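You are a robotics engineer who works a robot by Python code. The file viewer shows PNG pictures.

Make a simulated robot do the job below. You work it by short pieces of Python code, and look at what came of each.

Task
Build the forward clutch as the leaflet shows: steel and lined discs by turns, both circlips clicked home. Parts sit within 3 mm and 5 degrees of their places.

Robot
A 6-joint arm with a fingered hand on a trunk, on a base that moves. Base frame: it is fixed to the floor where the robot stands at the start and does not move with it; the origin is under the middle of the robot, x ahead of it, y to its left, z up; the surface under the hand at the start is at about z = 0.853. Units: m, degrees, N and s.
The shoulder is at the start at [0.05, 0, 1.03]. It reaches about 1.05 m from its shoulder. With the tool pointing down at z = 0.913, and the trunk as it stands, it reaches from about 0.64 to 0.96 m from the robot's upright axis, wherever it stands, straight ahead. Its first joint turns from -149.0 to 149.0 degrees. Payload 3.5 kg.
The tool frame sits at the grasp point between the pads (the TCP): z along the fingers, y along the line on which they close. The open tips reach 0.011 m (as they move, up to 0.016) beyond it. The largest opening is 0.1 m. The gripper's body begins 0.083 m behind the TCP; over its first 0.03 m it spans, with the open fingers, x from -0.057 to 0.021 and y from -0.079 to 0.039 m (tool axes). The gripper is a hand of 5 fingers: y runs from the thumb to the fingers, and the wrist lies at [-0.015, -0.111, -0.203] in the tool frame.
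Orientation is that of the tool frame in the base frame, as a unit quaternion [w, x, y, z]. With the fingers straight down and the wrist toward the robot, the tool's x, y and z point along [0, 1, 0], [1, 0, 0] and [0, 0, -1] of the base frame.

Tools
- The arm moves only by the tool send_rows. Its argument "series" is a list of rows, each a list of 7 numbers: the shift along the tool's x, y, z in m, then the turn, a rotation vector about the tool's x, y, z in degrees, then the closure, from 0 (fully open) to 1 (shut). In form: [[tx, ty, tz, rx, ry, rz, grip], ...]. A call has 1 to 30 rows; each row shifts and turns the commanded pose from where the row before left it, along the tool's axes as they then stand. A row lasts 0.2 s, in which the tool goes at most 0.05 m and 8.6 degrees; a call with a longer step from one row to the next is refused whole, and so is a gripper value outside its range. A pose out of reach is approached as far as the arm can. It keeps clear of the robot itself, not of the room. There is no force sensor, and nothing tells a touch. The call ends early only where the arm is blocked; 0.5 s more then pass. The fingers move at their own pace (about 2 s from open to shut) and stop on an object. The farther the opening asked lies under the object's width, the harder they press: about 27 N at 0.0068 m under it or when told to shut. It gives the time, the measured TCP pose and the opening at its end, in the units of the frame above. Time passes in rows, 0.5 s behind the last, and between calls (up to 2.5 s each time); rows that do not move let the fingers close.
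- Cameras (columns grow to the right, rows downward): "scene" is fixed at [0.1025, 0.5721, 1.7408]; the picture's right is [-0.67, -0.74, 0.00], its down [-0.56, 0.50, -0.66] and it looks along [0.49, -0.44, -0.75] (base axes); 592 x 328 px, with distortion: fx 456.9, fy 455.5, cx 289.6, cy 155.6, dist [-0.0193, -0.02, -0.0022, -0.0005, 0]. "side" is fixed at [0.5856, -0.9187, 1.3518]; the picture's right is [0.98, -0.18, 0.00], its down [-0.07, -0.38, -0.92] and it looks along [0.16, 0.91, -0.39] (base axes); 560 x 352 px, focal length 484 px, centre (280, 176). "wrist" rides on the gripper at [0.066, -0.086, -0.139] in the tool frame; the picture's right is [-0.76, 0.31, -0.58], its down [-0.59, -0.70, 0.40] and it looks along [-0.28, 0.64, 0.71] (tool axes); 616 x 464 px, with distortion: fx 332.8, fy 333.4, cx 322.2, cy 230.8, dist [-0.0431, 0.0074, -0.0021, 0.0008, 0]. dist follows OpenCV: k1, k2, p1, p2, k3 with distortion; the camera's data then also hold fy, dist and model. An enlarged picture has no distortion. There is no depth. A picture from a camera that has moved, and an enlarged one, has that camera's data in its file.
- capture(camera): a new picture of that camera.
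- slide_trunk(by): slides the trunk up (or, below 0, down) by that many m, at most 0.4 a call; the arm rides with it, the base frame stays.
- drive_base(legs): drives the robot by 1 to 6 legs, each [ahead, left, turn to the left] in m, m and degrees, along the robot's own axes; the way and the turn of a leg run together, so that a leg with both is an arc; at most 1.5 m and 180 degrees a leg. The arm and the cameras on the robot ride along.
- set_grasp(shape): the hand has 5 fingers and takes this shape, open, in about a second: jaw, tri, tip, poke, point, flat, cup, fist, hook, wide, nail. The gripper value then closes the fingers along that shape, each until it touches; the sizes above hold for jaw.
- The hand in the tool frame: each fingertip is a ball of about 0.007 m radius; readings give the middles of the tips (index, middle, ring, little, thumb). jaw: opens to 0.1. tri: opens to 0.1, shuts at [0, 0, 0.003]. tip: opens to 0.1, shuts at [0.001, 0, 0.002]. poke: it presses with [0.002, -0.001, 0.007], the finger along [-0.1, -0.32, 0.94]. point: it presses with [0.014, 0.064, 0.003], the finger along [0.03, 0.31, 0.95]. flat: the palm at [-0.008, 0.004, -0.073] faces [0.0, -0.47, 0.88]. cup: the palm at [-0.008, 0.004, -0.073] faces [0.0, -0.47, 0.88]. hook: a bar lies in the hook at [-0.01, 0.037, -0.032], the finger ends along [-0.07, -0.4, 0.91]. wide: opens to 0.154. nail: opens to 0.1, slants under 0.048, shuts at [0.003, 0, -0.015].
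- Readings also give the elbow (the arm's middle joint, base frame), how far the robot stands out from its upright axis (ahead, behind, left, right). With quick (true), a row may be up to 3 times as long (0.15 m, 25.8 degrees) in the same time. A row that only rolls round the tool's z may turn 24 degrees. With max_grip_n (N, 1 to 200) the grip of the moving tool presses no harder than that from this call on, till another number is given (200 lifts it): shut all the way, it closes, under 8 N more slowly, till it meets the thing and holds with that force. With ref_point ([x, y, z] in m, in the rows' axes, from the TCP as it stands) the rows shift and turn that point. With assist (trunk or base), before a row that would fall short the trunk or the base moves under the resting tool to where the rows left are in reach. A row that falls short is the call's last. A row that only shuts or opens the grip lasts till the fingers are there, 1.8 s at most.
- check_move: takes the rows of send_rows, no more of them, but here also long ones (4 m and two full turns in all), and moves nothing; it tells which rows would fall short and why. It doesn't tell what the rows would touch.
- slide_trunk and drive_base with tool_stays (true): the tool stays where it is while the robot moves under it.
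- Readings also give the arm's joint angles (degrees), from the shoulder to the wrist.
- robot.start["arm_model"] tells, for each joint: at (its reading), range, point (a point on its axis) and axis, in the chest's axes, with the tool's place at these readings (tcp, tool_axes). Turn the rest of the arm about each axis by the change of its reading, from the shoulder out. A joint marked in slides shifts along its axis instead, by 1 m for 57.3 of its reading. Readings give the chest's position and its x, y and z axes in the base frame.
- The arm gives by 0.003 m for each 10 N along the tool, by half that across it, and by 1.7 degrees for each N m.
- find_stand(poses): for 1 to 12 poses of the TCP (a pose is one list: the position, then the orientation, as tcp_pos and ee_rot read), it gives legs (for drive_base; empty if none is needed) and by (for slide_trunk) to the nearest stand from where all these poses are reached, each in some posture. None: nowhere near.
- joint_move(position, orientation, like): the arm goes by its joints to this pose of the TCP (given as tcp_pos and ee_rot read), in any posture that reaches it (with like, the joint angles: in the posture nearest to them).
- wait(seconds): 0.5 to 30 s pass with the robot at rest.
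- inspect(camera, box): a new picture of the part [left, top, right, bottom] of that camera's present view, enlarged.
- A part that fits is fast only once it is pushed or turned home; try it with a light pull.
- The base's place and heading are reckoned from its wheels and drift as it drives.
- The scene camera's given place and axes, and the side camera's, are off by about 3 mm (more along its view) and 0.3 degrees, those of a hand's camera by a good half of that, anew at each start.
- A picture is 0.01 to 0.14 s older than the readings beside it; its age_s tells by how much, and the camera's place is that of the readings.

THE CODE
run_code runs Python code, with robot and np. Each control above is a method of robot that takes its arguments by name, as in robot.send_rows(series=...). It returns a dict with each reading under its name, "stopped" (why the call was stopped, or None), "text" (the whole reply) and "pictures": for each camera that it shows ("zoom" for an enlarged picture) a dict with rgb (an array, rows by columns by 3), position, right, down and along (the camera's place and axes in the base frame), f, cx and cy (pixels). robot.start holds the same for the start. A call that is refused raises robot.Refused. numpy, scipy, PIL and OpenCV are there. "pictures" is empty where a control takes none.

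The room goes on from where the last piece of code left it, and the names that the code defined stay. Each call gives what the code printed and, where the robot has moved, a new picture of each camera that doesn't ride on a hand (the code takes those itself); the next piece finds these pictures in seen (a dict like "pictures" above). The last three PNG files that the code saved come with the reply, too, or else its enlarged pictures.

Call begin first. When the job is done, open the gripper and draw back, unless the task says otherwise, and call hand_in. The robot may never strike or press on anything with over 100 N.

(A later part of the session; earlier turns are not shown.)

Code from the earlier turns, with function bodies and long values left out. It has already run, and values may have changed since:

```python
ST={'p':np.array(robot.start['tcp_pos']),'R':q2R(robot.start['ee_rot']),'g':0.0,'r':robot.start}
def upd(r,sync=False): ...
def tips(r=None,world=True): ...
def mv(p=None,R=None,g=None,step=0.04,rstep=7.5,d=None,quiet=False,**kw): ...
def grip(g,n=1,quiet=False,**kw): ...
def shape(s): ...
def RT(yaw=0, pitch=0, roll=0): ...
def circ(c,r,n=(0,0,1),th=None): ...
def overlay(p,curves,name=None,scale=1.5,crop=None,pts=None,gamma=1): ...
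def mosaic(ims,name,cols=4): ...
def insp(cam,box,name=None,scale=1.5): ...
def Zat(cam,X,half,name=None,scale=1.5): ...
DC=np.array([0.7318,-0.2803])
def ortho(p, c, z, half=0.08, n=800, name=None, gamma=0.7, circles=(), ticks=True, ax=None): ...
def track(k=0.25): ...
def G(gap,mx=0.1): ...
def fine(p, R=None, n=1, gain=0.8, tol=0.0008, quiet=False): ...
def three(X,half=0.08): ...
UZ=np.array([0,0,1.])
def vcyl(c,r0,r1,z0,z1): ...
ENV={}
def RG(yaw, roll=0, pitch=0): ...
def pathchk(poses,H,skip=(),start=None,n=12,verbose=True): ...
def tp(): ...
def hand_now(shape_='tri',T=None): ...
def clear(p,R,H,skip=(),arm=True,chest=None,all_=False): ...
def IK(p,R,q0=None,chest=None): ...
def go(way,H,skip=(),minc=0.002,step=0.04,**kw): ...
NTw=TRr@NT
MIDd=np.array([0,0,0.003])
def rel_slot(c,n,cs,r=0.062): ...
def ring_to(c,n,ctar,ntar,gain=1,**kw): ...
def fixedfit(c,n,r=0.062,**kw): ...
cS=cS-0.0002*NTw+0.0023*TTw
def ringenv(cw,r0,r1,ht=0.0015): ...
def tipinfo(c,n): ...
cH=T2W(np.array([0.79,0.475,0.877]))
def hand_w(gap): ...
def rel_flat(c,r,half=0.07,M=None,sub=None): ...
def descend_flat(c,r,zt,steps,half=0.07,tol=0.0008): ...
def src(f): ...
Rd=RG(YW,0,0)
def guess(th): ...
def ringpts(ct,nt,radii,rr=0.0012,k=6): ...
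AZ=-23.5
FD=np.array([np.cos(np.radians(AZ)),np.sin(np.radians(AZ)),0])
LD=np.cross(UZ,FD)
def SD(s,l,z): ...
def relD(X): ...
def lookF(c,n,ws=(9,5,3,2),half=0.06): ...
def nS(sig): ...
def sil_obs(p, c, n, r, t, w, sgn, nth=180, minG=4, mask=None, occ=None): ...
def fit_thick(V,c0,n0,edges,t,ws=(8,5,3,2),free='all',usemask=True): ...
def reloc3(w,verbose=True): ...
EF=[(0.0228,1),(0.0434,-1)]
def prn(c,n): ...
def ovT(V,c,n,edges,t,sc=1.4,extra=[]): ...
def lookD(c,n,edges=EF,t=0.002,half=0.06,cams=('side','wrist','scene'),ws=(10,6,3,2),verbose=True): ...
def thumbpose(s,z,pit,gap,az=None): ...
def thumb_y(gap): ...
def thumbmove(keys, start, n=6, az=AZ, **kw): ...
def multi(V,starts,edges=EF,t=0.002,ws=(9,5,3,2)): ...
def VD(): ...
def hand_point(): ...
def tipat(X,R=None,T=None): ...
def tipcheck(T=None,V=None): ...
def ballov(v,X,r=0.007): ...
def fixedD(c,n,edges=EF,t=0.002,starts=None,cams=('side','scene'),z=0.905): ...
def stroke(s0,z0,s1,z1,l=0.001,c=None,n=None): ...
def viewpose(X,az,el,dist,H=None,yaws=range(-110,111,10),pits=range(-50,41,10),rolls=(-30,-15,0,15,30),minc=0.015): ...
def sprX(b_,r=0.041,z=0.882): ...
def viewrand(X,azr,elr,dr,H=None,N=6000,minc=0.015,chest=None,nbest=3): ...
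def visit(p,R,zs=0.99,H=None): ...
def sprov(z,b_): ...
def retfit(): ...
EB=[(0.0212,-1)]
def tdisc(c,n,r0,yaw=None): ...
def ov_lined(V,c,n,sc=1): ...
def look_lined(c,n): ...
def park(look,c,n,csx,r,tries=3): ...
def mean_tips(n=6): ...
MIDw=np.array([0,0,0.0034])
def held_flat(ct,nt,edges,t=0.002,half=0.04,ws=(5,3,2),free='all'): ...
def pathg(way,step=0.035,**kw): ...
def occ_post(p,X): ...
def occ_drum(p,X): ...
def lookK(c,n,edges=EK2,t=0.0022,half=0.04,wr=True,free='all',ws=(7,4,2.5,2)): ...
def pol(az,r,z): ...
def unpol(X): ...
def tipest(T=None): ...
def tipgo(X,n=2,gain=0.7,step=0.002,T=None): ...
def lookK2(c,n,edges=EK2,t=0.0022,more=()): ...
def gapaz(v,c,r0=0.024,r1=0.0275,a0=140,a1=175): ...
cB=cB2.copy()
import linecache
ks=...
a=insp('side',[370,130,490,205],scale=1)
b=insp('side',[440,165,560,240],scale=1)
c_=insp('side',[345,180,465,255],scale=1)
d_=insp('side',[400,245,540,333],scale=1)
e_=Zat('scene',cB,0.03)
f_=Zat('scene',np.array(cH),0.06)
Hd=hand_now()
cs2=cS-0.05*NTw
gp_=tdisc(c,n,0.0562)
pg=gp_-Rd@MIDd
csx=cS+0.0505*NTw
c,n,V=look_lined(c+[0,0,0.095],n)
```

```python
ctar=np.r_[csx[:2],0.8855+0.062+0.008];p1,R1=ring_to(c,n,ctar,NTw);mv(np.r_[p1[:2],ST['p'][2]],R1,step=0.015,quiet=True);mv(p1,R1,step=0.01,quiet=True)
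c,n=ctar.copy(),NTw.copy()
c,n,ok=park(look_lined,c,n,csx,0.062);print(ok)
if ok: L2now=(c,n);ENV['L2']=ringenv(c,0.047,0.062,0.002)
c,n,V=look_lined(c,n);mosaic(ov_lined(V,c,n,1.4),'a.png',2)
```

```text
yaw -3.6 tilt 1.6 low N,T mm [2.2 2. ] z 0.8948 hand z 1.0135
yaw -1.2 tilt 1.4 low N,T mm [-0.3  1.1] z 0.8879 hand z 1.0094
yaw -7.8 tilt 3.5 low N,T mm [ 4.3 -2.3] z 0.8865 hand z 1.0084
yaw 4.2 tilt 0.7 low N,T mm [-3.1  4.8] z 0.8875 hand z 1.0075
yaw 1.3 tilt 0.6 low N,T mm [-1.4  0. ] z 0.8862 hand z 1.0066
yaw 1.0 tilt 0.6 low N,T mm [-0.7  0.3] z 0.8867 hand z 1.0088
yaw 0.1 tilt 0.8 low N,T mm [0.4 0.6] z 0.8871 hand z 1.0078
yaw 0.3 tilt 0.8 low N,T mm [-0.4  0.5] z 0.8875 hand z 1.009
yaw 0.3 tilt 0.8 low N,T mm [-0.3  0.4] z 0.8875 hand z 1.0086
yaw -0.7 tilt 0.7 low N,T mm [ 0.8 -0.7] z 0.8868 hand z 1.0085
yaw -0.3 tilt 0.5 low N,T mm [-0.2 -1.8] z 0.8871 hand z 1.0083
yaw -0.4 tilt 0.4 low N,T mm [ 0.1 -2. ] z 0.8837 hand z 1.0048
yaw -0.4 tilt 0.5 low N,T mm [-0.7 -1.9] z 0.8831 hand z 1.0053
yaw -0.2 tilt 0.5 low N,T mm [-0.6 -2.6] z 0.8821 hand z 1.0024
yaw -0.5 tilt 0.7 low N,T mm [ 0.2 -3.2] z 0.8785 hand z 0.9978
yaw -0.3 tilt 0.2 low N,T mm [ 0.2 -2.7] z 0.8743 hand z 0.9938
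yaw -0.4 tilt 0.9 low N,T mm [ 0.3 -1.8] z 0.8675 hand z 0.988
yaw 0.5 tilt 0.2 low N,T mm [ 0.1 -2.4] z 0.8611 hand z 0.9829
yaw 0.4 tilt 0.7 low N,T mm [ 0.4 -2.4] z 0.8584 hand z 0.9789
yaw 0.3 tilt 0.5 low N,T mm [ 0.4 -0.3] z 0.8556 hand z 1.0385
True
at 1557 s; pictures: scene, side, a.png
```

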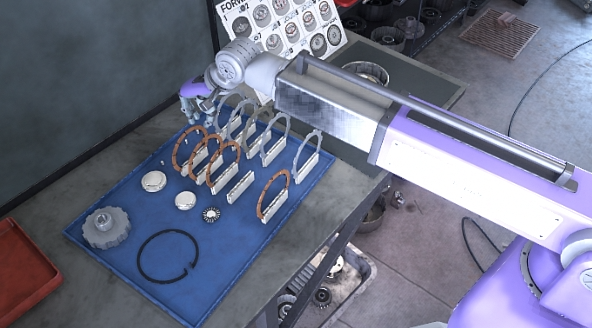

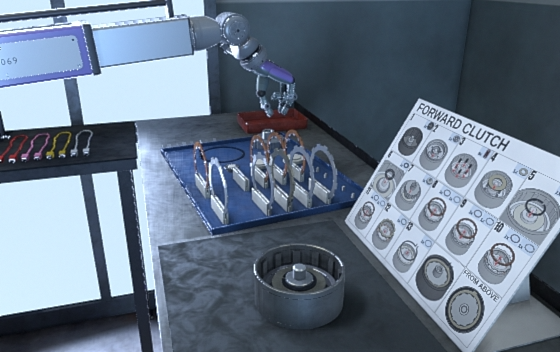

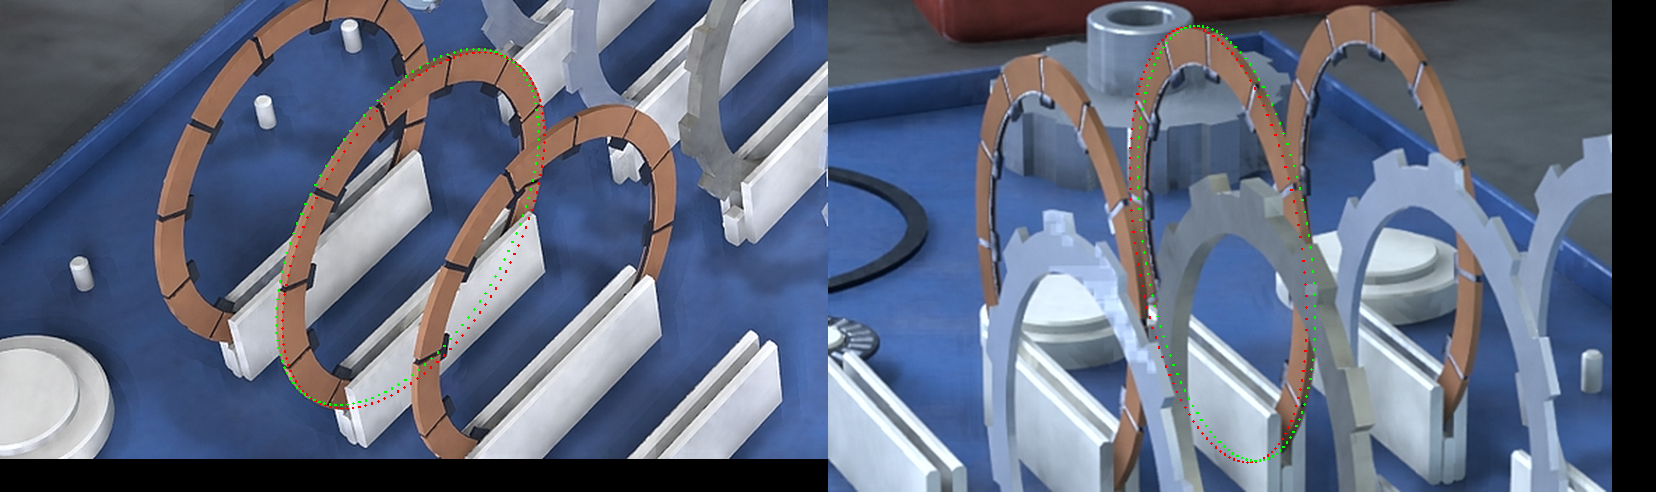

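```python
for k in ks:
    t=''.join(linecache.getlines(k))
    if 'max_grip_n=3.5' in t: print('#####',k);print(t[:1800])
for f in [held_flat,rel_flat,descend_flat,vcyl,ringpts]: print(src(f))
Hb=hand_w(0.051)
for y in (-10,0,14,25,35,45,60):
    R=RG(y,0,0.4);p=cB-R@MIDw-[0,0,0.0005]
    print(y,clear(p,R,Hb,skip=('brg',),all_=True),IK(p,R))
```

```text
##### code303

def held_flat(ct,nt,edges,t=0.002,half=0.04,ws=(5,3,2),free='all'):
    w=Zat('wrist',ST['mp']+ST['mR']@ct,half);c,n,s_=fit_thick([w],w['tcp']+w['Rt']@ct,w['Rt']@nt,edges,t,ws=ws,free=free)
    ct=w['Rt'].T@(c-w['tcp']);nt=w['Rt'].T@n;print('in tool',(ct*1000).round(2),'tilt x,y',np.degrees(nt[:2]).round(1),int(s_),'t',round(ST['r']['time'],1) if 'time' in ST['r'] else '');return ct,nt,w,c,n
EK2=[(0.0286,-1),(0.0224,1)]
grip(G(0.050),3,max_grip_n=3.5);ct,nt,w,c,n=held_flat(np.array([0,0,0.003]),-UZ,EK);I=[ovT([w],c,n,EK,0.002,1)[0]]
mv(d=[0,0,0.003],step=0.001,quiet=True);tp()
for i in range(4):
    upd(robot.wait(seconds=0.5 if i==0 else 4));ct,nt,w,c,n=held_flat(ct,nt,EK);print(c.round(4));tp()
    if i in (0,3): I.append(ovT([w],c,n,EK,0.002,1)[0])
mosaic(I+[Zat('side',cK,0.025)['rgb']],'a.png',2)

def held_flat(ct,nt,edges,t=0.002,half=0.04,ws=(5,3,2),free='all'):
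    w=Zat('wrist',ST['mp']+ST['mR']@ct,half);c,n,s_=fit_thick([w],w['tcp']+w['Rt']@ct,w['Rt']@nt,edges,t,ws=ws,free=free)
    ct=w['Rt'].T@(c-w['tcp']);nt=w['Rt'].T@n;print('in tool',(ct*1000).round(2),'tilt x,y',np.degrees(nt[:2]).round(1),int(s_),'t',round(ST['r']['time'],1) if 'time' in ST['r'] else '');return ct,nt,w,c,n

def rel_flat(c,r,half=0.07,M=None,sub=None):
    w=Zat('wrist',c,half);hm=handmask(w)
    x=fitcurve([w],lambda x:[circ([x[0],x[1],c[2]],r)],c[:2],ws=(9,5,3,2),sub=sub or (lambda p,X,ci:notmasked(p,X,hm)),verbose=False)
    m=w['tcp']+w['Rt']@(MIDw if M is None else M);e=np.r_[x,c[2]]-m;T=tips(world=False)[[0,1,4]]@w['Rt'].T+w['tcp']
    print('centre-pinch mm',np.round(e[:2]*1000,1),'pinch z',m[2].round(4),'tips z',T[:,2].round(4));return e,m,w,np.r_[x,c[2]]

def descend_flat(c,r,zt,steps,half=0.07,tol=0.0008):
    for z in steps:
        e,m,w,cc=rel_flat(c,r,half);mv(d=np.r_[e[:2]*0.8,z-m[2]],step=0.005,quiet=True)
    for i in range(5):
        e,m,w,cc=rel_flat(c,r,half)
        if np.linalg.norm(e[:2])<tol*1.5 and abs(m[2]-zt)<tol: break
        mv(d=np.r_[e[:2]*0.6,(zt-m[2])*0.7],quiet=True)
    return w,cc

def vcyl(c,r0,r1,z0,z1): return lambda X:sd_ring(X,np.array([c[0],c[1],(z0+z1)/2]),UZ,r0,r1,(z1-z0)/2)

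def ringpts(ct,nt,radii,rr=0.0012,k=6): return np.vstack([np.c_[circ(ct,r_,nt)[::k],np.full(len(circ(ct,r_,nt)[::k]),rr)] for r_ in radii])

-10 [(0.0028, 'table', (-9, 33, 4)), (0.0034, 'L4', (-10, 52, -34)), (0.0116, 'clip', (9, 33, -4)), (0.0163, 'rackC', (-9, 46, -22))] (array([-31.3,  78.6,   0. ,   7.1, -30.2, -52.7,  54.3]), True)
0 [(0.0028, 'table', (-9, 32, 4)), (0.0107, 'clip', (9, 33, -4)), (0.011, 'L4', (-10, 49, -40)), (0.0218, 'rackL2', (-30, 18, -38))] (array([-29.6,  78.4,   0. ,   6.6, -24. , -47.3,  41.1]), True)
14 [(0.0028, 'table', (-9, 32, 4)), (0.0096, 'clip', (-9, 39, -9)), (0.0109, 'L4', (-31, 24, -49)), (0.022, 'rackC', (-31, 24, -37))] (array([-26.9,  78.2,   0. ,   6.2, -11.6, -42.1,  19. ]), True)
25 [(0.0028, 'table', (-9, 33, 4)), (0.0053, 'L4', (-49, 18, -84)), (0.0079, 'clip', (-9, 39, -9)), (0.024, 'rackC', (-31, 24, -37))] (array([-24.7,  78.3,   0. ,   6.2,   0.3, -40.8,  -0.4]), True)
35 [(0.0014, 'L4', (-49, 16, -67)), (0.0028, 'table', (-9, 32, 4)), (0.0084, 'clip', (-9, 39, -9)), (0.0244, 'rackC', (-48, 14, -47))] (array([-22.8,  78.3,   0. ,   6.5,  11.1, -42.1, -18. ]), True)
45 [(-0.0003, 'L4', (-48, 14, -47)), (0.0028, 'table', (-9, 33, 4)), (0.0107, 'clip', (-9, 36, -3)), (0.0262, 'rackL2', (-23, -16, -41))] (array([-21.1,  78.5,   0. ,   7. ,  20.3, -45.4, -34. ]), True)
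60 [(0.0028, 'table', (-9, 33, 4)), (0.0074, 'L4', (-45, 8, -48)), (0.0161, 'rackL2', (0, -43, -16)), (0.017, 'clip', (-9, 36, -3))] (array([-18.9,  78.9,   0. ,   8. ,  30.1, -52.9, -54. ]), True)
at 1557 s; pictures: none, as the robot has not moved
```

```python
Rb=RG(10,0,0.4);grip(G(0.051),2,max_grip_n=200);Hb=hand_w(0.051)
pb=cB-Rb@MIDw
go([(np.r_[ST['p'][:2],1.04],ST['R']),(np.r_[pb[:2],1.04],Rb),(pb+[0,0,0.045],Rb)],Hb,skip=('brg',),minc=0.006,step=0.02);track();robot.wait(seconds=0.5)
V=[Zat('wrist',cB,0.035),Zat('scene',cB,0.03),Zat('side',cB,0.025)]
for t_ in (0.002,0.003):
    c,n,s_=fit_thick(V[:2],cB,UZ,EB,t_,ws=(9,5,3,2),free='pos');print(t_,c.round(4),s_)
mosaic(ovT(V,c,n,EB,0.003,1),'a.png',3)
```

```text
gap 0.0527 tips [0.0087, 0.0316, 0.0044] [-0.009, 0.0314, 0.0026] [0.0002, -0.034, 0.0029]
path clearance (0.0166, 'L4', (-31, 24, -37), array([0.67 , 0.304, 0.914])) IK bad [] 0 end q [-27.7  82.7   0.    5.8 -14.4 -47.5  24.1]
0.002 [0.6701 0.304  0.8668] 94.02556045787735
0.003 [0.6713 0.3037 0.8656] 91.12641706118771
at 1563 s; pictures: scene, side, a.png
```

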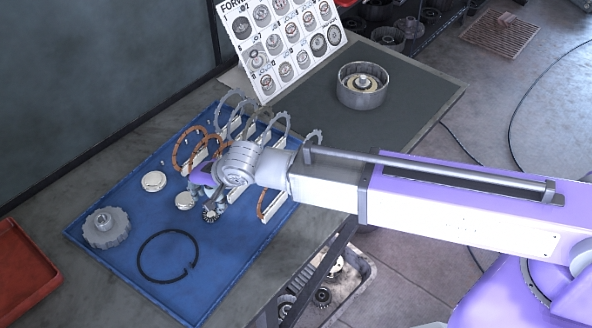

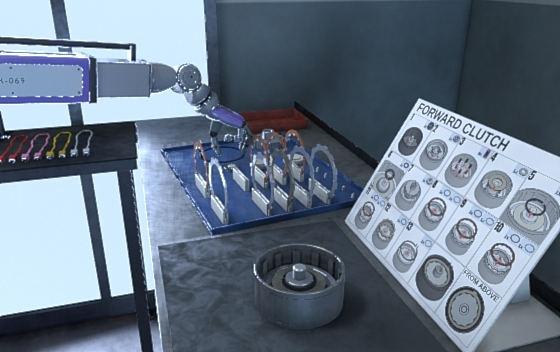

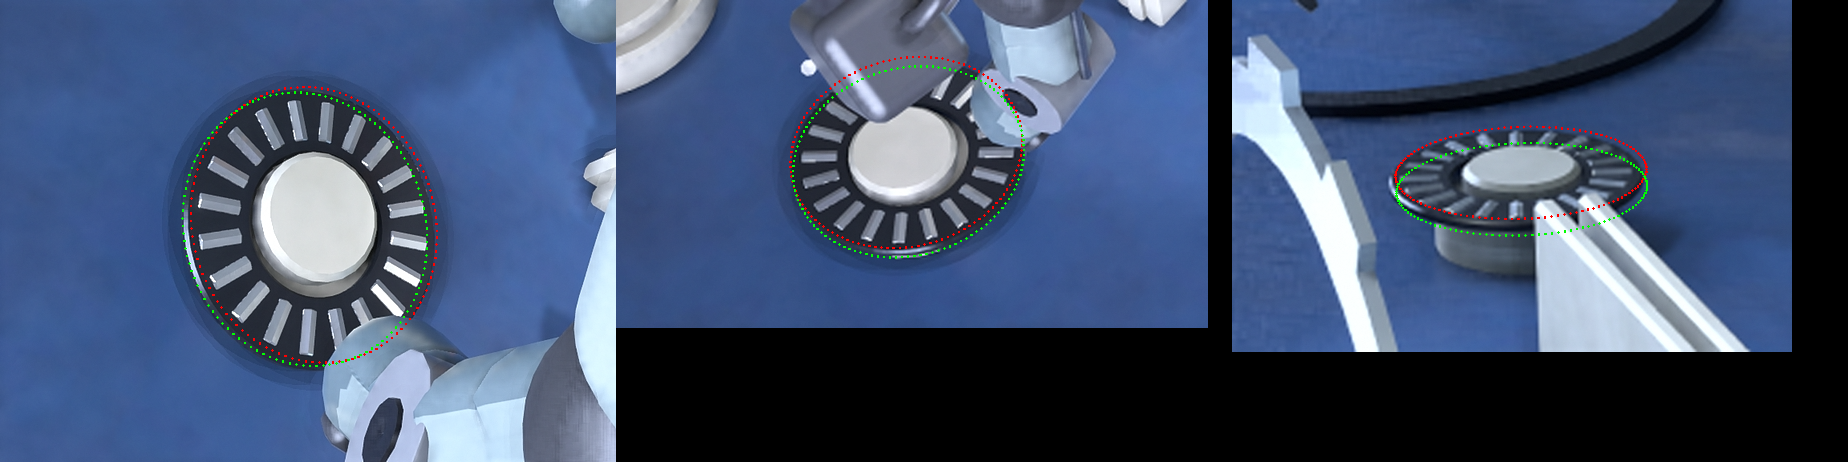

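```python
cB=np.array([0.6703,0.3040,0.866])
w,cc=descend_flat(cB+[0,0,0.0005],0.0212,0.8656,(0.890,0.878,0.870),half=0.04)
V=[w,Zat('scene',cB,0.035),Zat('side',cB,0.028)]
mosaic([overlay(v,[circ(cc,0.0212)],scale=1,pts=tips()[[0,1,4]]) for v in V],'a.png',3);tp()
```

```text
centre-pinch mm [-0.6 -0.4] pinch z 0.9108 tips z [0.9103 0.912  0.9107]
centre-pinch mm [ 0.5 -0.6] pinch z 0.8899 tips z [0.8893 0.8911 0.8899]
centre-pinch mm [-2.7  0.1] pinch z 0.8788 tips z [0.8782 0.88   0.8787]
centre-pinch mm [ 0.8 -0.2] pinch z 0.8691 tips z [0.8686 0.8704 0.8691]
centre-pinch mm [ 0.6 -0.9] pinch z 0.8686 tips z [0.8681 0.8699 0.8686]
centre-pinch mm [-0.7 -0.1] pinch z 0.8645 tips z [0.864  0.8658 0.8645]
centre-pinch mm [0.7 0.4] pinch z 0.8664 tips z [0.8658 0.8676 0.8664]
1567.3 gap 0.0527 idx [ 8.7 31.6  4.4] thumb [  0.2 -34.    2.9] mid [-9.  31.4  2.6]
at 1567 s; pictures: scene, side, a.png
```

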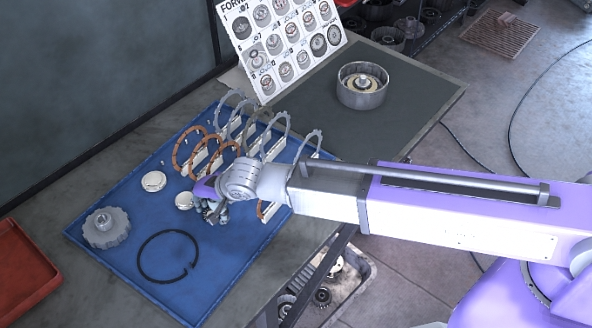

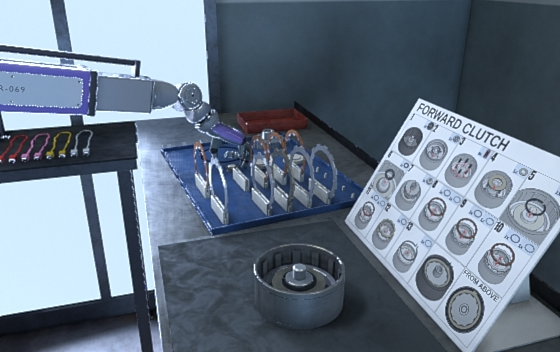

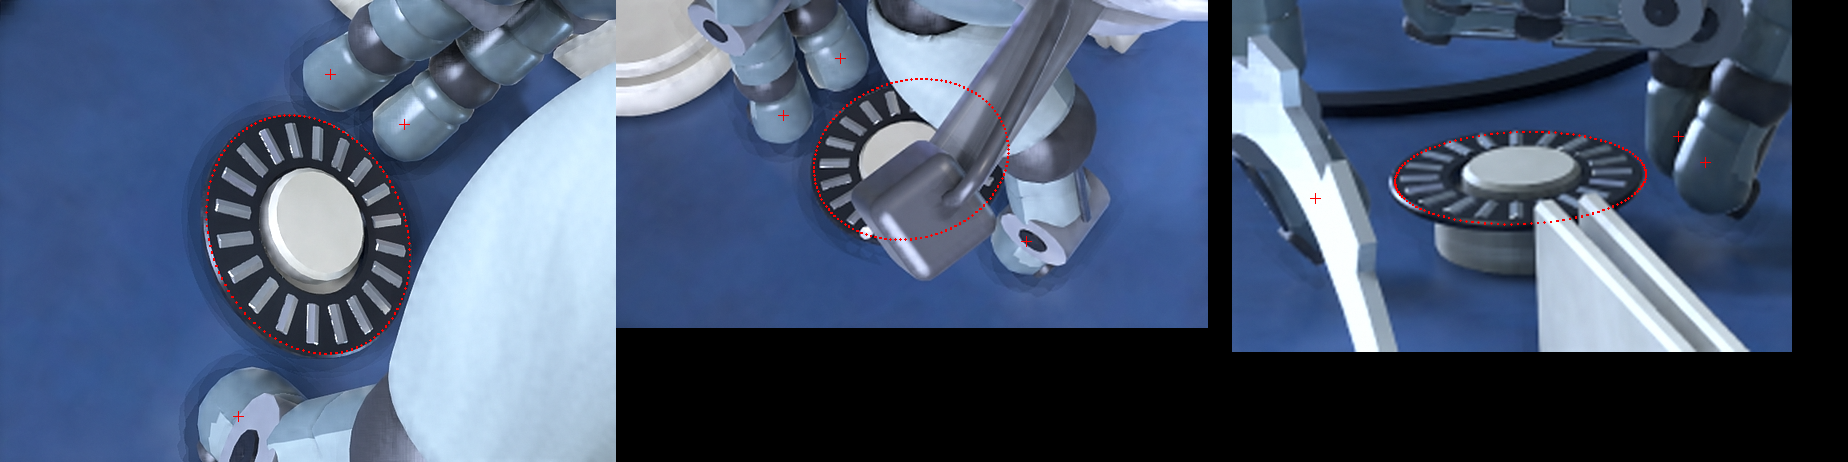

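```python
mv(d=[0,0,-0.0007],quiet=True);e,m,w,cc=rel_flat(cB+[0,0,0.0005],0.0212,0.04)
if m[2]>0.8659: mv(d=[0,0,-0.0006],quiet=True);e,m,w,cc=rel_flat(cB+[0,0,0.0005],0.0212,0.04)
grip(G(0.044),2,max_grip_n=3.5);e,m,w,cc=rel_flat(cB+[0,0,0.0005],0.0212,0.04)
grip(G(0.033),3,max_grip_n=3.5);ct,nt,w,c,n=held_flat(np.array([0,0,0.003]),-UZ,EB,half=0.035);I=[ovT([w],c,n,EB,0.002,1)[0]]
mv(d=[0,0,0.003],step=0.001,quiet=True);tp()
for i in range(2):
    upd(robot.wait(seconds=0.5 if i==0 else 4));ct,nt,w,c,n=held_flat(ct,nt,EB,half=0.035);print(c.round(4));tp()
    I.append(ovT([w],c,n,EB,0.002,1)[0])
mosaic(I+[Zat('side',cB,0.025)['rgb']],'a.png',2)
```

```text
centre-pinch mm [-0.6  0.9] pinch z 0.8664 tips z [0.8658 0.8676 0.8664]
centre-pinch mm [0.2 0.5] pinch z 0.8643 tips z [0.8638 0.8656 0.8643]
gap 0.0444 tips [0.0088, 0.0289, 0.0044] [-0.0089, 0.0292, 0.0045] [-0.0007, -0.0301, 0.0039]
centre-pinch mm [0.3 0.6] pinch z 0.8643 tips z [0.8638 0.8637 0.8634]
gap 0.0373 tips [0.0081, 0.0263, 0.0036] [-0.0092, 0.0264, 0.0039] [0.001, -0.027, 0.0033]
in tool [0.2  0.63 2.36] tilt x,y [-1.5  1.1] 46 t 
1571.5 gap 0.0372 idx [ 8.1 26.3  3.6] thumb [  0.4 -26.8   2.8] mid [-8.3 25.2  3.4]
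in tool [ 0.6  -0.12  2.15] tilt x,y [-1.8  0.3] 47 t 
[0.6711 0.3032 0.8681]
1572.0 gap 0.0372 idx [ 8.1 26.3  3.6] thumb [ -0.5 -27.4   3.1] mid [-8.3 25.2  3.4]
in tool [ 0.66 -0.24  2.02] tilt x,y [-1.7  0.7] 46 t 
[0.671  0.3032 0.8683]
1576.0 gap 0.0372 idx [ 8.1 26.3  3.6] thumb [ -0.5 -27.4   3.1] mid [-8.3 25.2  3.4]
at 1576 s; pictures: scene, side, a.png
```

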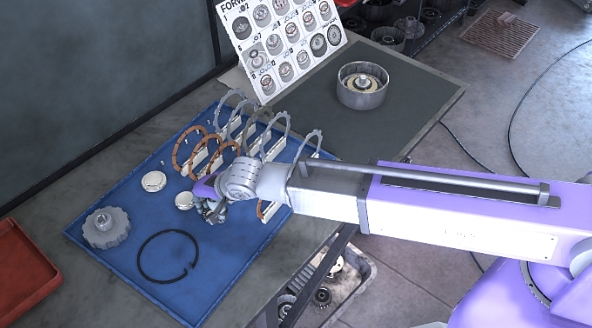

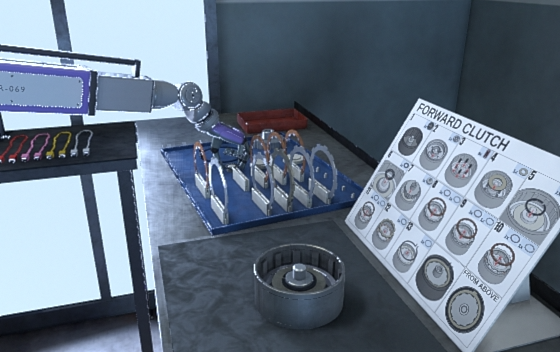

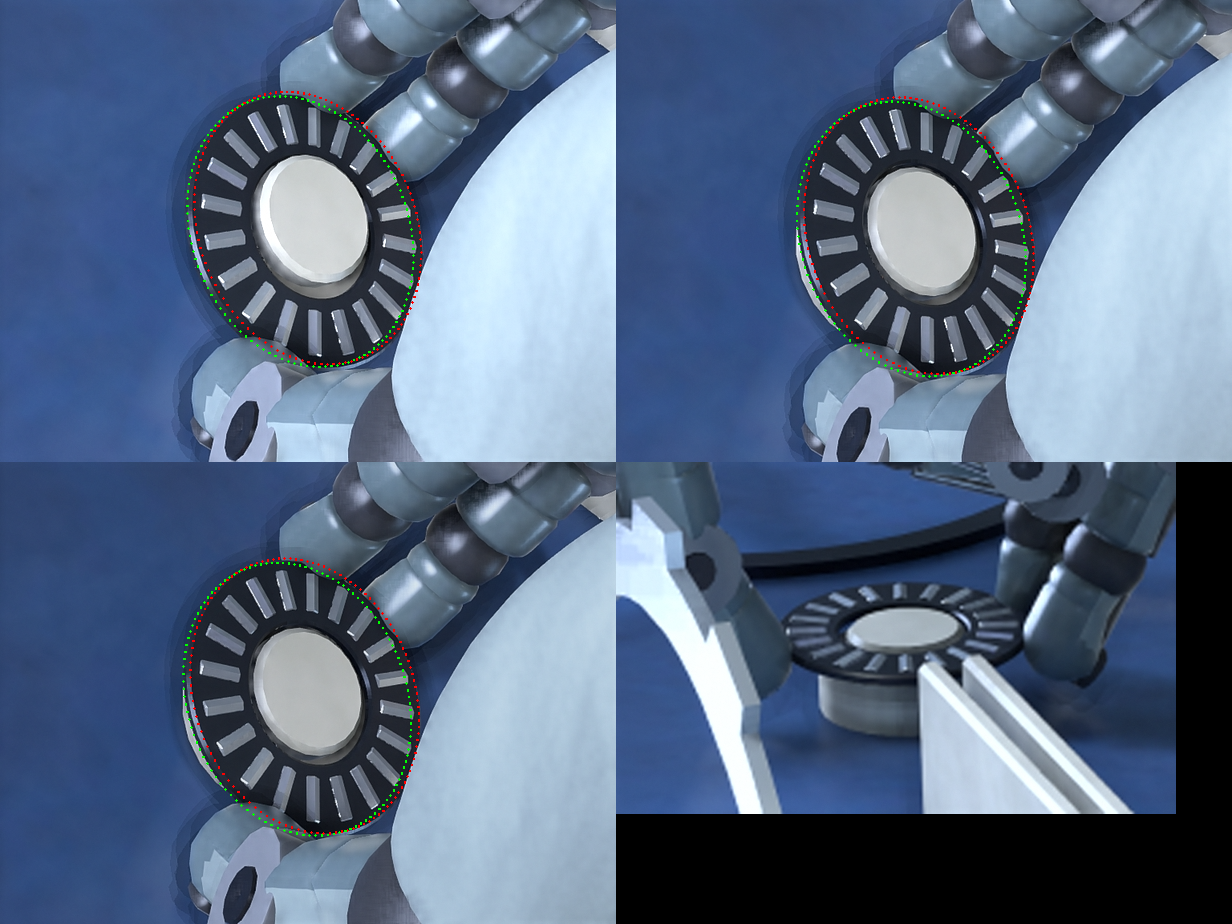

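```python
Hbh=np.vstack([hand_w(0.040),ringpts(ct,nt,[0.0212,0.011])])
ENV.pop('brg',None)
Rk=RG(AZ+5,0,0.4);pk=np.r_[DC,0.935]-Rk@ct
p0=ST['p'].copy()
way=[(p0+[0,0,0.02],ST['R'],0.006),(np.r_[p0[:2],1.03],ST['R'],0.02),(np.array([0.72,0.0,1.03]),RG(-5,0,0.4)),(np.r_[pk[:2],1.02],Rk),(pk,Rk,0.02)]
print(pathchk([w_[:2] for w_ in way[1:]],Hbh,start=way[0][:2]))
print(clear(np.r_[DC,0.9045]-Rk@ct,Rk,hand_w(0.048),all_=True))
pathg(way,step=0.03);track();robot.wait(seconds=0.5);tp()
ct,nt,w,c,n=held_flat(ct,nt,EB,half=0.035);prn(c,n)
EB2=[(0.0212,-1),(0.0109,1)]
V=[Zat('side',np.r_[DC,0.922],0.03),Zat('scene',np.r_[DC,0.922],0.035)]
c1,n1=multi(V,[(c+d_,n) for d_ in (0*UZ,0.001*UZ,-0.001*UZ)],EB,0.002)
mosaic(ovT([w],c,n,EB2,0.002,1)+ovT(V,c1,n1,EB2,0.002,1),'a.png',3)
```

```text
path clearance (0.0135, 'post2', (-10, 0, 2), array([ 0.732, -0.281,  0.937])) IK bad [] 0 end q [ 24.6  85.2   0.    8.5   5.  -48.1  -8.2]
(0.0135, True)
[(0.0011, 'clipD', (0, -31, 3)), (0.0022, 'post', (0, -31, 3)), (0.0039, 'retainer', (-9, 31, 4)), (0.008, 'p307', (-9, 31, 4))]
1585.1 gap 0.0343 idx [ 8.1 26.3  3.6] thumb [  1.  -27.9   3.3] mid [-8.8 26.7  4.3]
in tool [0.35 0.73 4.22] tilt x,y [-0.1  1.3] 56 t 
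ring s,l,z [  2.7  -0.6 934. ] slope 0.7 side tilt -0.2
[74, 51, 51] ring s,l,z [  3.7   0.2 935.6] slope -2.4 side tilt 1.6
at 1586 s; pictures: scene, side, a.png
```

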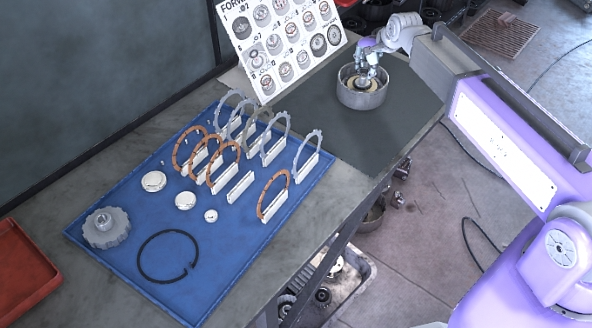

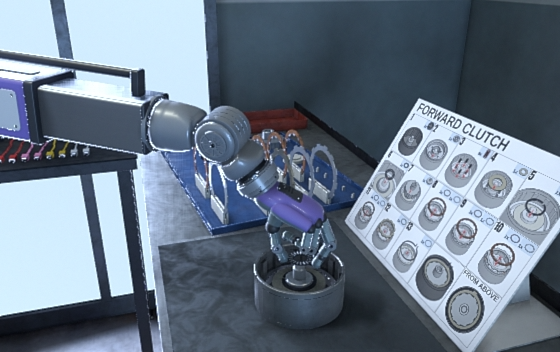

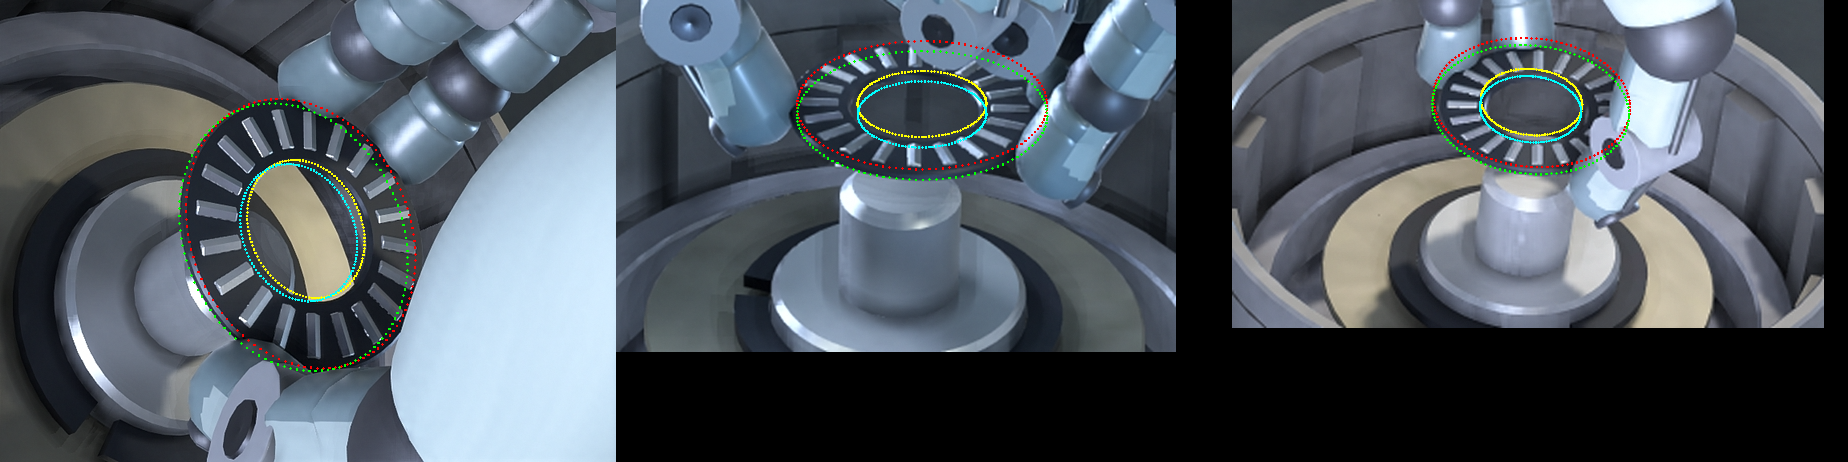

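```python
def lookB(c,n,z=None):
    z=c[2] if z is None else z
    V=[Zat('side',np.r_[DC,z],0.022),Zat('scene',np.r_[DC,z],0.027)]
    b=[fit_thick(V,c+d_,n,EB2,0.002,ws=(9,5,3,2),free='pos') for d_ in (0*UZ,0.001*UZ,-0.001*UZ,0.001*FD,-0.001*FD,0.001*LD,-0.001*LD)]
    c,n,s_=max(b,key=lambda x:x[2]);print([int(x[2]) for x in b],end=' ');prn(c,n);return c,n,V
c=(c+c1)/2;n=UZ.copy()
for zt in (0.927,0.9235,0.9235):
    tgt=SD(0.0003,0,zt) if np.linalg.norm(SD(0,0,0.9)[:2]-DC)<1e-6 and np.linalg.norm(SD(0.001,0,0.9)[:2]-DC)>5e-4 else None
    d=(tgt-c)*(0.9 if zt>0.925 else 0.7);mv(d=d,step=0.003,quiet=True);c,n,V=lookB(c+d,n)
ct,nt,w,cw,nw=held_flat(ct,nt,EB2,half=0.035);prn(cw,nw)
mosaic(ovT([w],cw,nw,EB2,0.002,1)+ovT(V,c,n,EB2,0.002,1),'a.png',3)
```

```text
[121, 120, 98, 130, 122, 120, 103] ring s,l,z [  0.9  -0.1 928.7] slope 0.0 side tilt 0.0
[151, 69, 151, 122, 151, 120, 150] ring s,l,z [ -0.4  -0.1 924. ] slope 0.0 side tilt 0.0
[153, 153, 151, 152, 152, 152, 152] ring s,l,z [  0.1   0.3 923.7] slope 0.0 side tilt 0.0
in tool [-0.85  2.87  6.29] tilt x,y [-1.5 -2.4] 87 t 
ring s,l,z [  2.1   0.2 920.3] slope -2.8 side tilt -1.8
at 1588 s; pictures: scene, side, a.png
```

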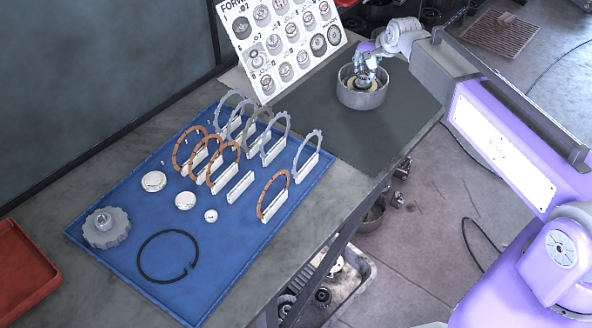

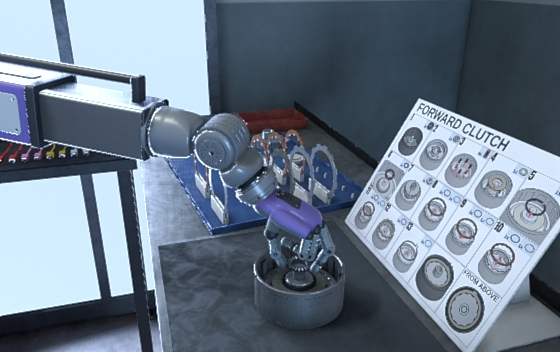

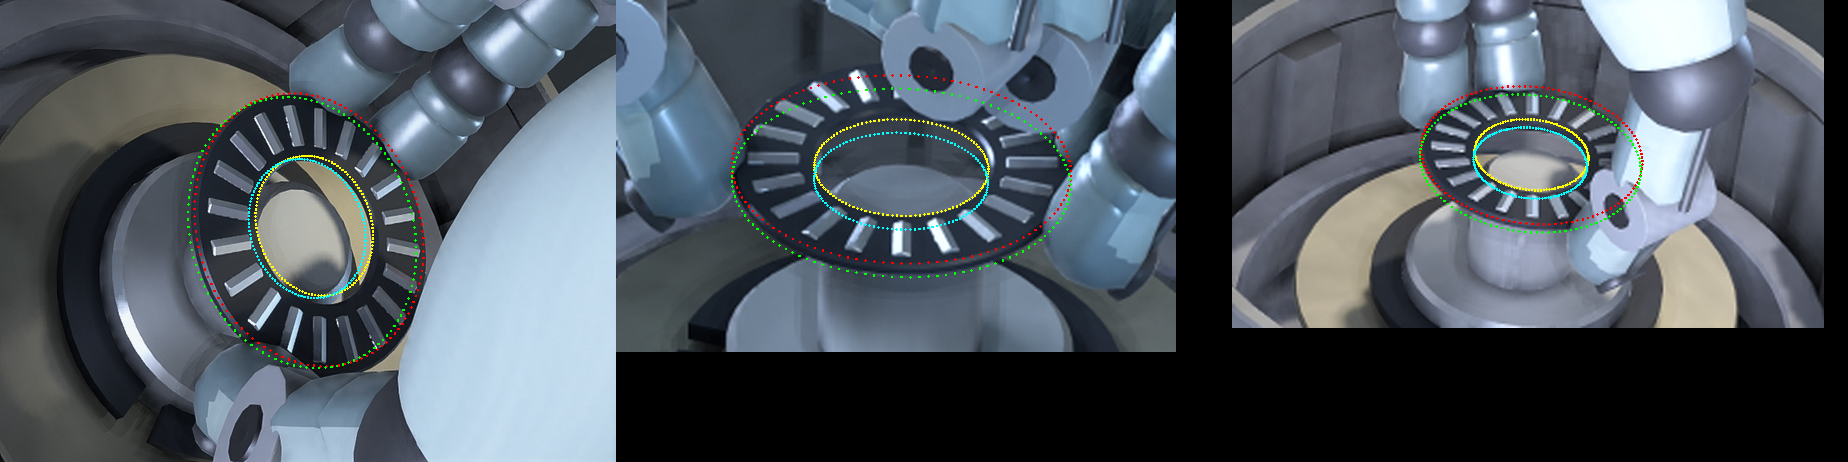

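```python
for zt in (0.921,0.9185,0.916,0.913,0.909,0.906):
    tgt=SD(0.0002,0,zt);d=tgt-c;d[:2]*=0.6;z0=c[2];mv(d=d,step=0.0015,quiet=True);c,n,V=lookB(c+d,n);print('  hand z',ST['mp'][2])
    if z0-c[2]<-d[2]*0.3: print('not following');break
w=Zat('wrist',c,0.035);tp()
mosaic(ovT([w]+V,c,n,EB2,0.002,1),'a.png',3)
```

```text
[119, 118, 121, 120, 120, 119, 118] ring s,l,z [  0.    0.5 920.3] slope 0.0 side tilt 0.0
  hand z 0.9222
[75, 83, 77, 73, 69, 93, 75] ring s,l,z [  0.8   0.9 919.9] slope 0.0 side tilt 0.0
  hand z 0.9213
not following
1589.1 gap 0.0382 idx [ 9.1 26.1  5.1] thumb [  0.5 -27.1   3.2] mid [-9.3 25.5  3.3]
at 1589 s; pictures: scene, side, a.png
```

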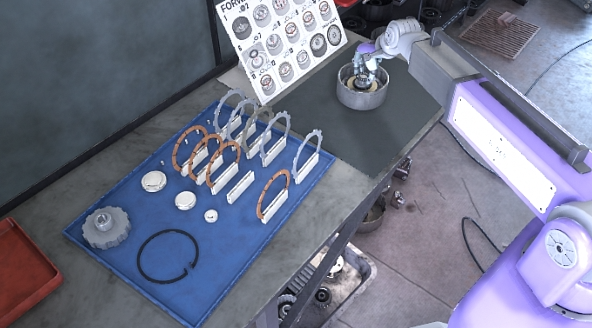

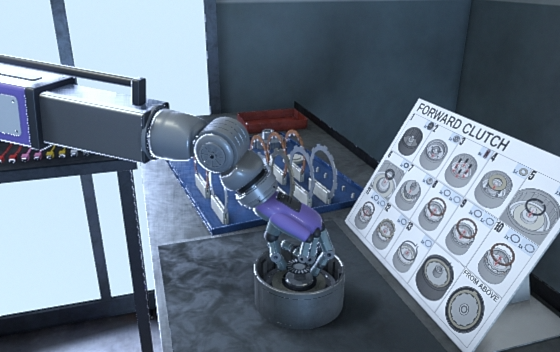

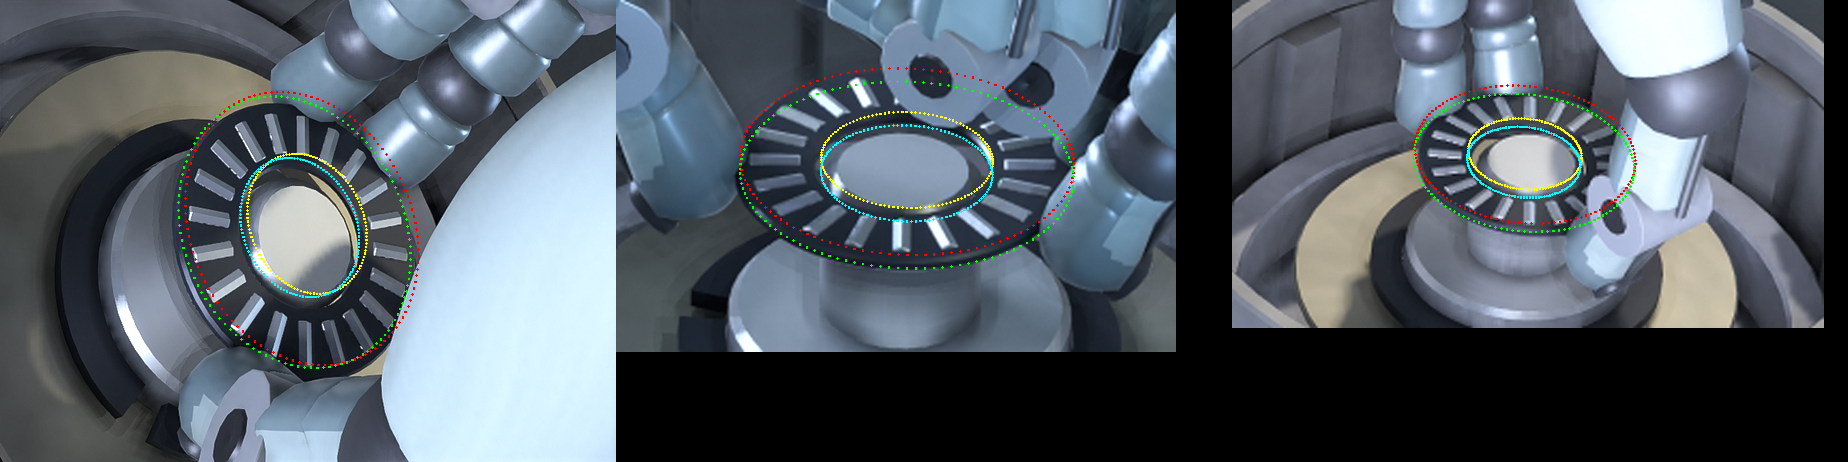

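```python
c,n,s_=fit_thick(V,c,n,EB2,0.002,ws=(7,4,2.5,2));print(int(s_),end=' ');prn(c,n)
def lookB2(c,n):
    c,n,V=lookB(c,n);b=[fit_thick(V,c,n_,EB2,0.002,ws=(6,4,2.5,2)) for n_ in (n,UZ)];c,n,s_=max(b,key=lambda x:x[2]);print('   ->',int(s_),end=' ');prn(c,n);return c,n,V
d=SD(0.0002,0,0.9)-c;d[:2]*=0.6;d[2]=-0.002;mv(d=d,step=0.001,quiet=True);c,n,V=lookB2(c+d,n);print('  hand z',ST['mp'][2])
w=Zat('wrist',c,0.035);tp()
mosaic(ovT([w]+V,c,n,EB2,0.002,1),'a.png',3)
```

```text
122 ring s,l,z [  1.    1.1 920. ] slope -1.0 side tilt -1.0
[126, 122, 125, 122, 123, 124, 125] ring s,l,z [  0.1   0.2 917.1] slope -1.0 side tilt -1.0
   -> 152 ring s,l,z [ -0.2  -1.  917.2] slope 0.2 side tilt 3.9
  hand z 0.9184
1590.0 gap 0.0381 idx [ 9.1 26.1  5.1] thumb [  0.5 -27.1   3.2] mid [-9.3 25.5  3.3]
at 1590 s; pictures: scene, side, a.png
```

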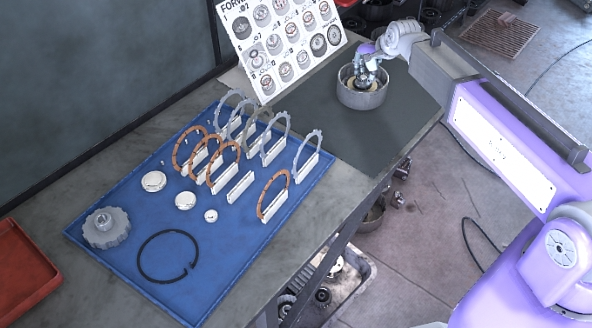

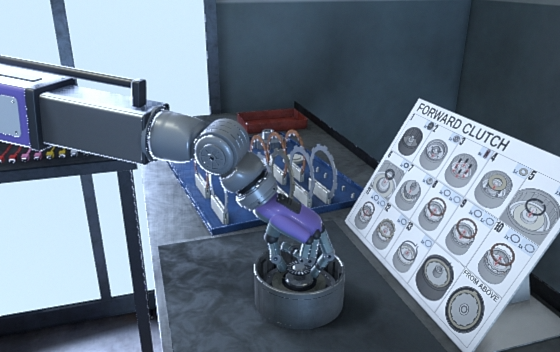

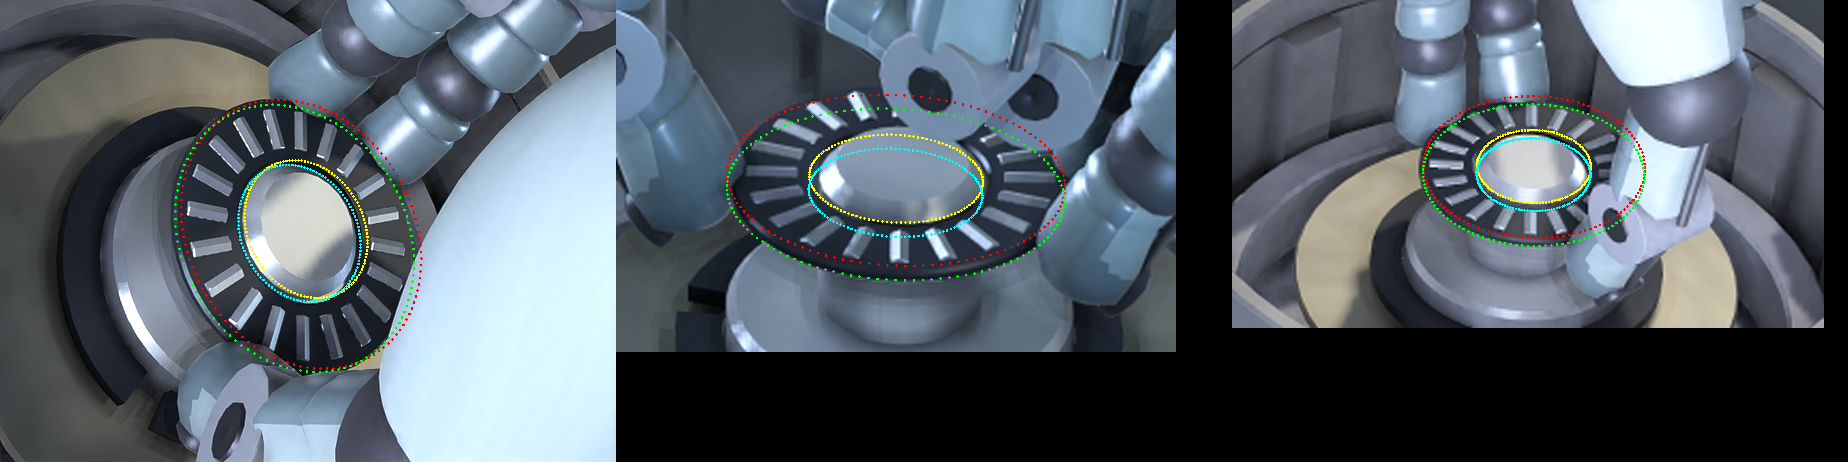

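```python
for k in range(4):
    d=np.array([0,0,-0.003])-(0.0004*LD if k==0 else 0)+0.0001*np.r_[np.degrees(-n[:2]),0]*(k>0)*0.6;z0=c[2];mv(d=d,step=0.0015,quiet=True);c,n,V=lookB2(c+d*[0,0,1],n);print('  hand z',ST['mp'][2])
    if n[2]<np.cos(np.radians(9)) or c[2]<0.9065: break
w=Zat('wrist',c,0.035);tp()
mosaic(ovT([w]+V,c,n,EB2,0.002,1),'a.png',3)
```

```text
[113, 67, 115, 87, 115, 114, 87] ring s,l,z [ -0.6  -0.7 913.5] slope 0.2 side tilt 3.9
   -> 113 ring s,l,z [ -0.5  -0.7 913.5] slope -0.1 side tilt 3.7
  hand z 0.9155
[96, 112, 72, 64, 53, 80, 64] ring s,l,z [  0.4  -1.3 912. ] slope -0.1 side tilt 3.7
   -> 107 ring s,l,z [  0.  -2. 912.] slope 0.7 side tilt 5.4
  hand z 0.9131
[103, 103, 104, 102, 104, 100, 104] ring s,l,z [ -0.2  -1.2 908. ] slope 0.7 side tilt 5.4
   -> 107 ring s,l,z [ -0.4  -0.9 908.1] slope 1.6 side tilt 4.4
  hand z 0.9112
[118, 117, 60, 118, 118, 101, 117] ring s,l,z [ -0.5  -1.1 905.7] slope 1.6 side tilt 4.4
   -> 125 ring s,l,z [ -0.3  -1.2 905.7] slope 0.8 side tilt 4.5
  hand z 0.9075
1593.4 gap 0.0381 idx [ 9.1 26.1  5.1] thumb [  0.9 -26.4   3.2] mid [-9.2 25.7  3.1]
at 1593 s; pictures: scene, side, a.png
```

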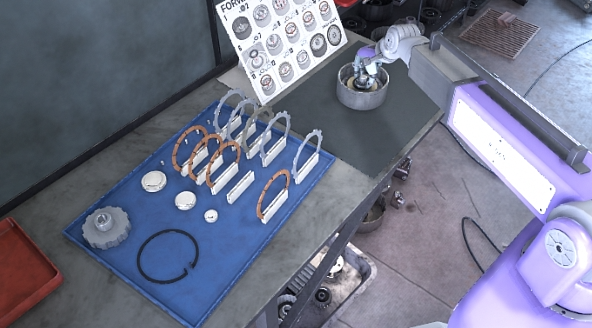

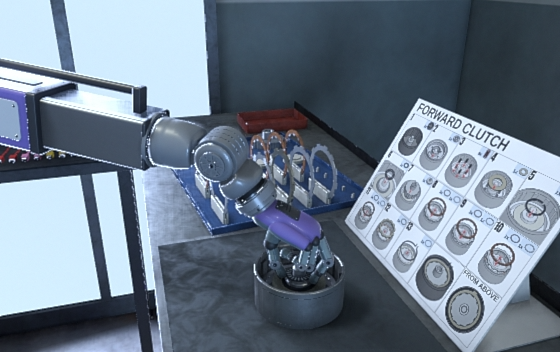

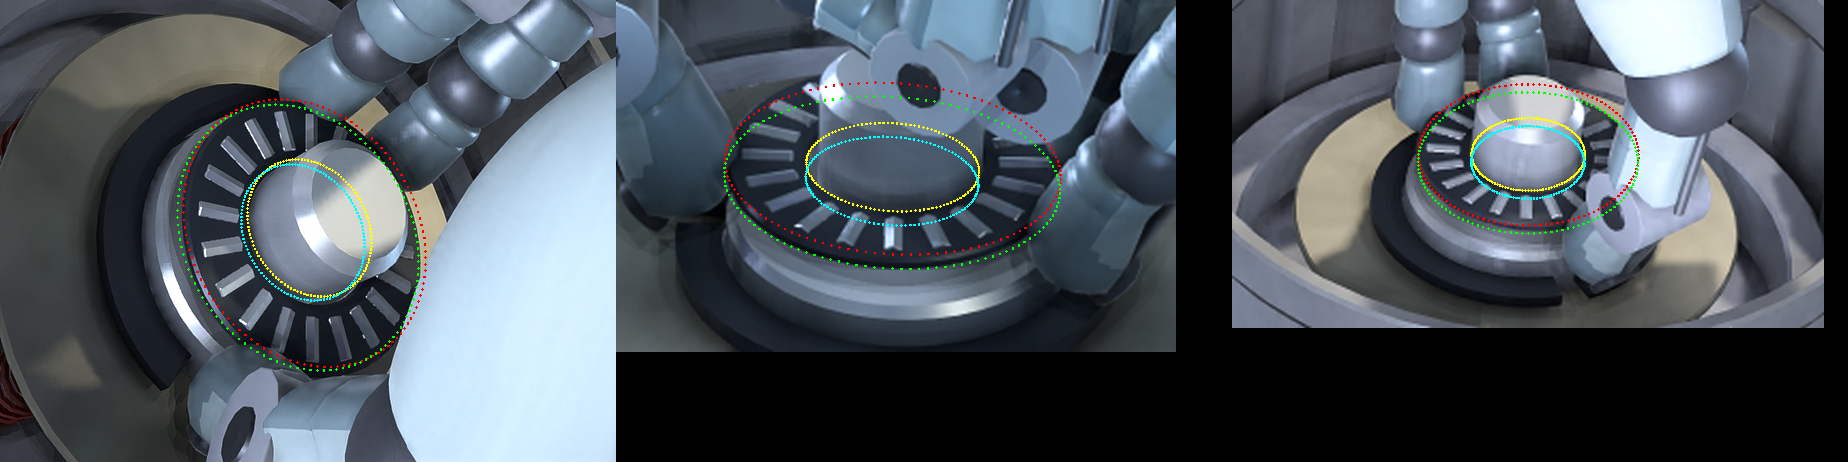

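```python
grip(G(0.054),2,max_grip_n=200);mv(d=[0,0,0.02],step=0.005,quiet=True);mv(d=[0,0,0.05],quiet=True);track()
Hn=hand_now()
go([(np.array([0.70,-0.345,0.985]),RT(-10,-22))],Hn);track();robot.wait(seconds=0.5)
V=VD();c,n=multi(V,[(np.r_[DC,0.9002+dz],UZ) for dz in (0,0.001,-0.001)],EB,0.002)
cr,nr=multi(V,[(np.r_[DC,0.8905+dz],UZ) for dz in (0,0.001,-0.001)],EF[:1],0.002);print(EF)
mosaic(ovT(V,c,n,EB,0.002,1,extra=[circ(cr+0.001*nr,EF[0][0],nr)]),'a.png',3)
ortho(V[1],DC,0.8915,0.075,name='b.png')
```

```text
gap 0.0543 tips [0.0085, 0.0339, 0.0041] [-0.0094, 0.0341, 0.0036] [0.0, -0.0349, 0.0039]
path clearance (0.0422, 'wall', (8, 34, 4), array([ 0.7  , -0.345,  0.985])) IK bad [] 0 end q [ 29.7  91.8   0.   13.5   5.1 -77.7 -20.1]
rim fix [ 0.4 -0.1 -0.9] 254 [220, 220, 218] ring s,l,z [ -0.2  -0.3 901.4] slope -0.4 side tilt 0.4
[258, 257, 84] ring s,l,z [  0.6   0.3 894.3] slope -1.6 side tilt -0.6
[(0.0228, 1), (0.0434, -1)]
at 1599 s; pictures: scene, side, a.png, b.png
```

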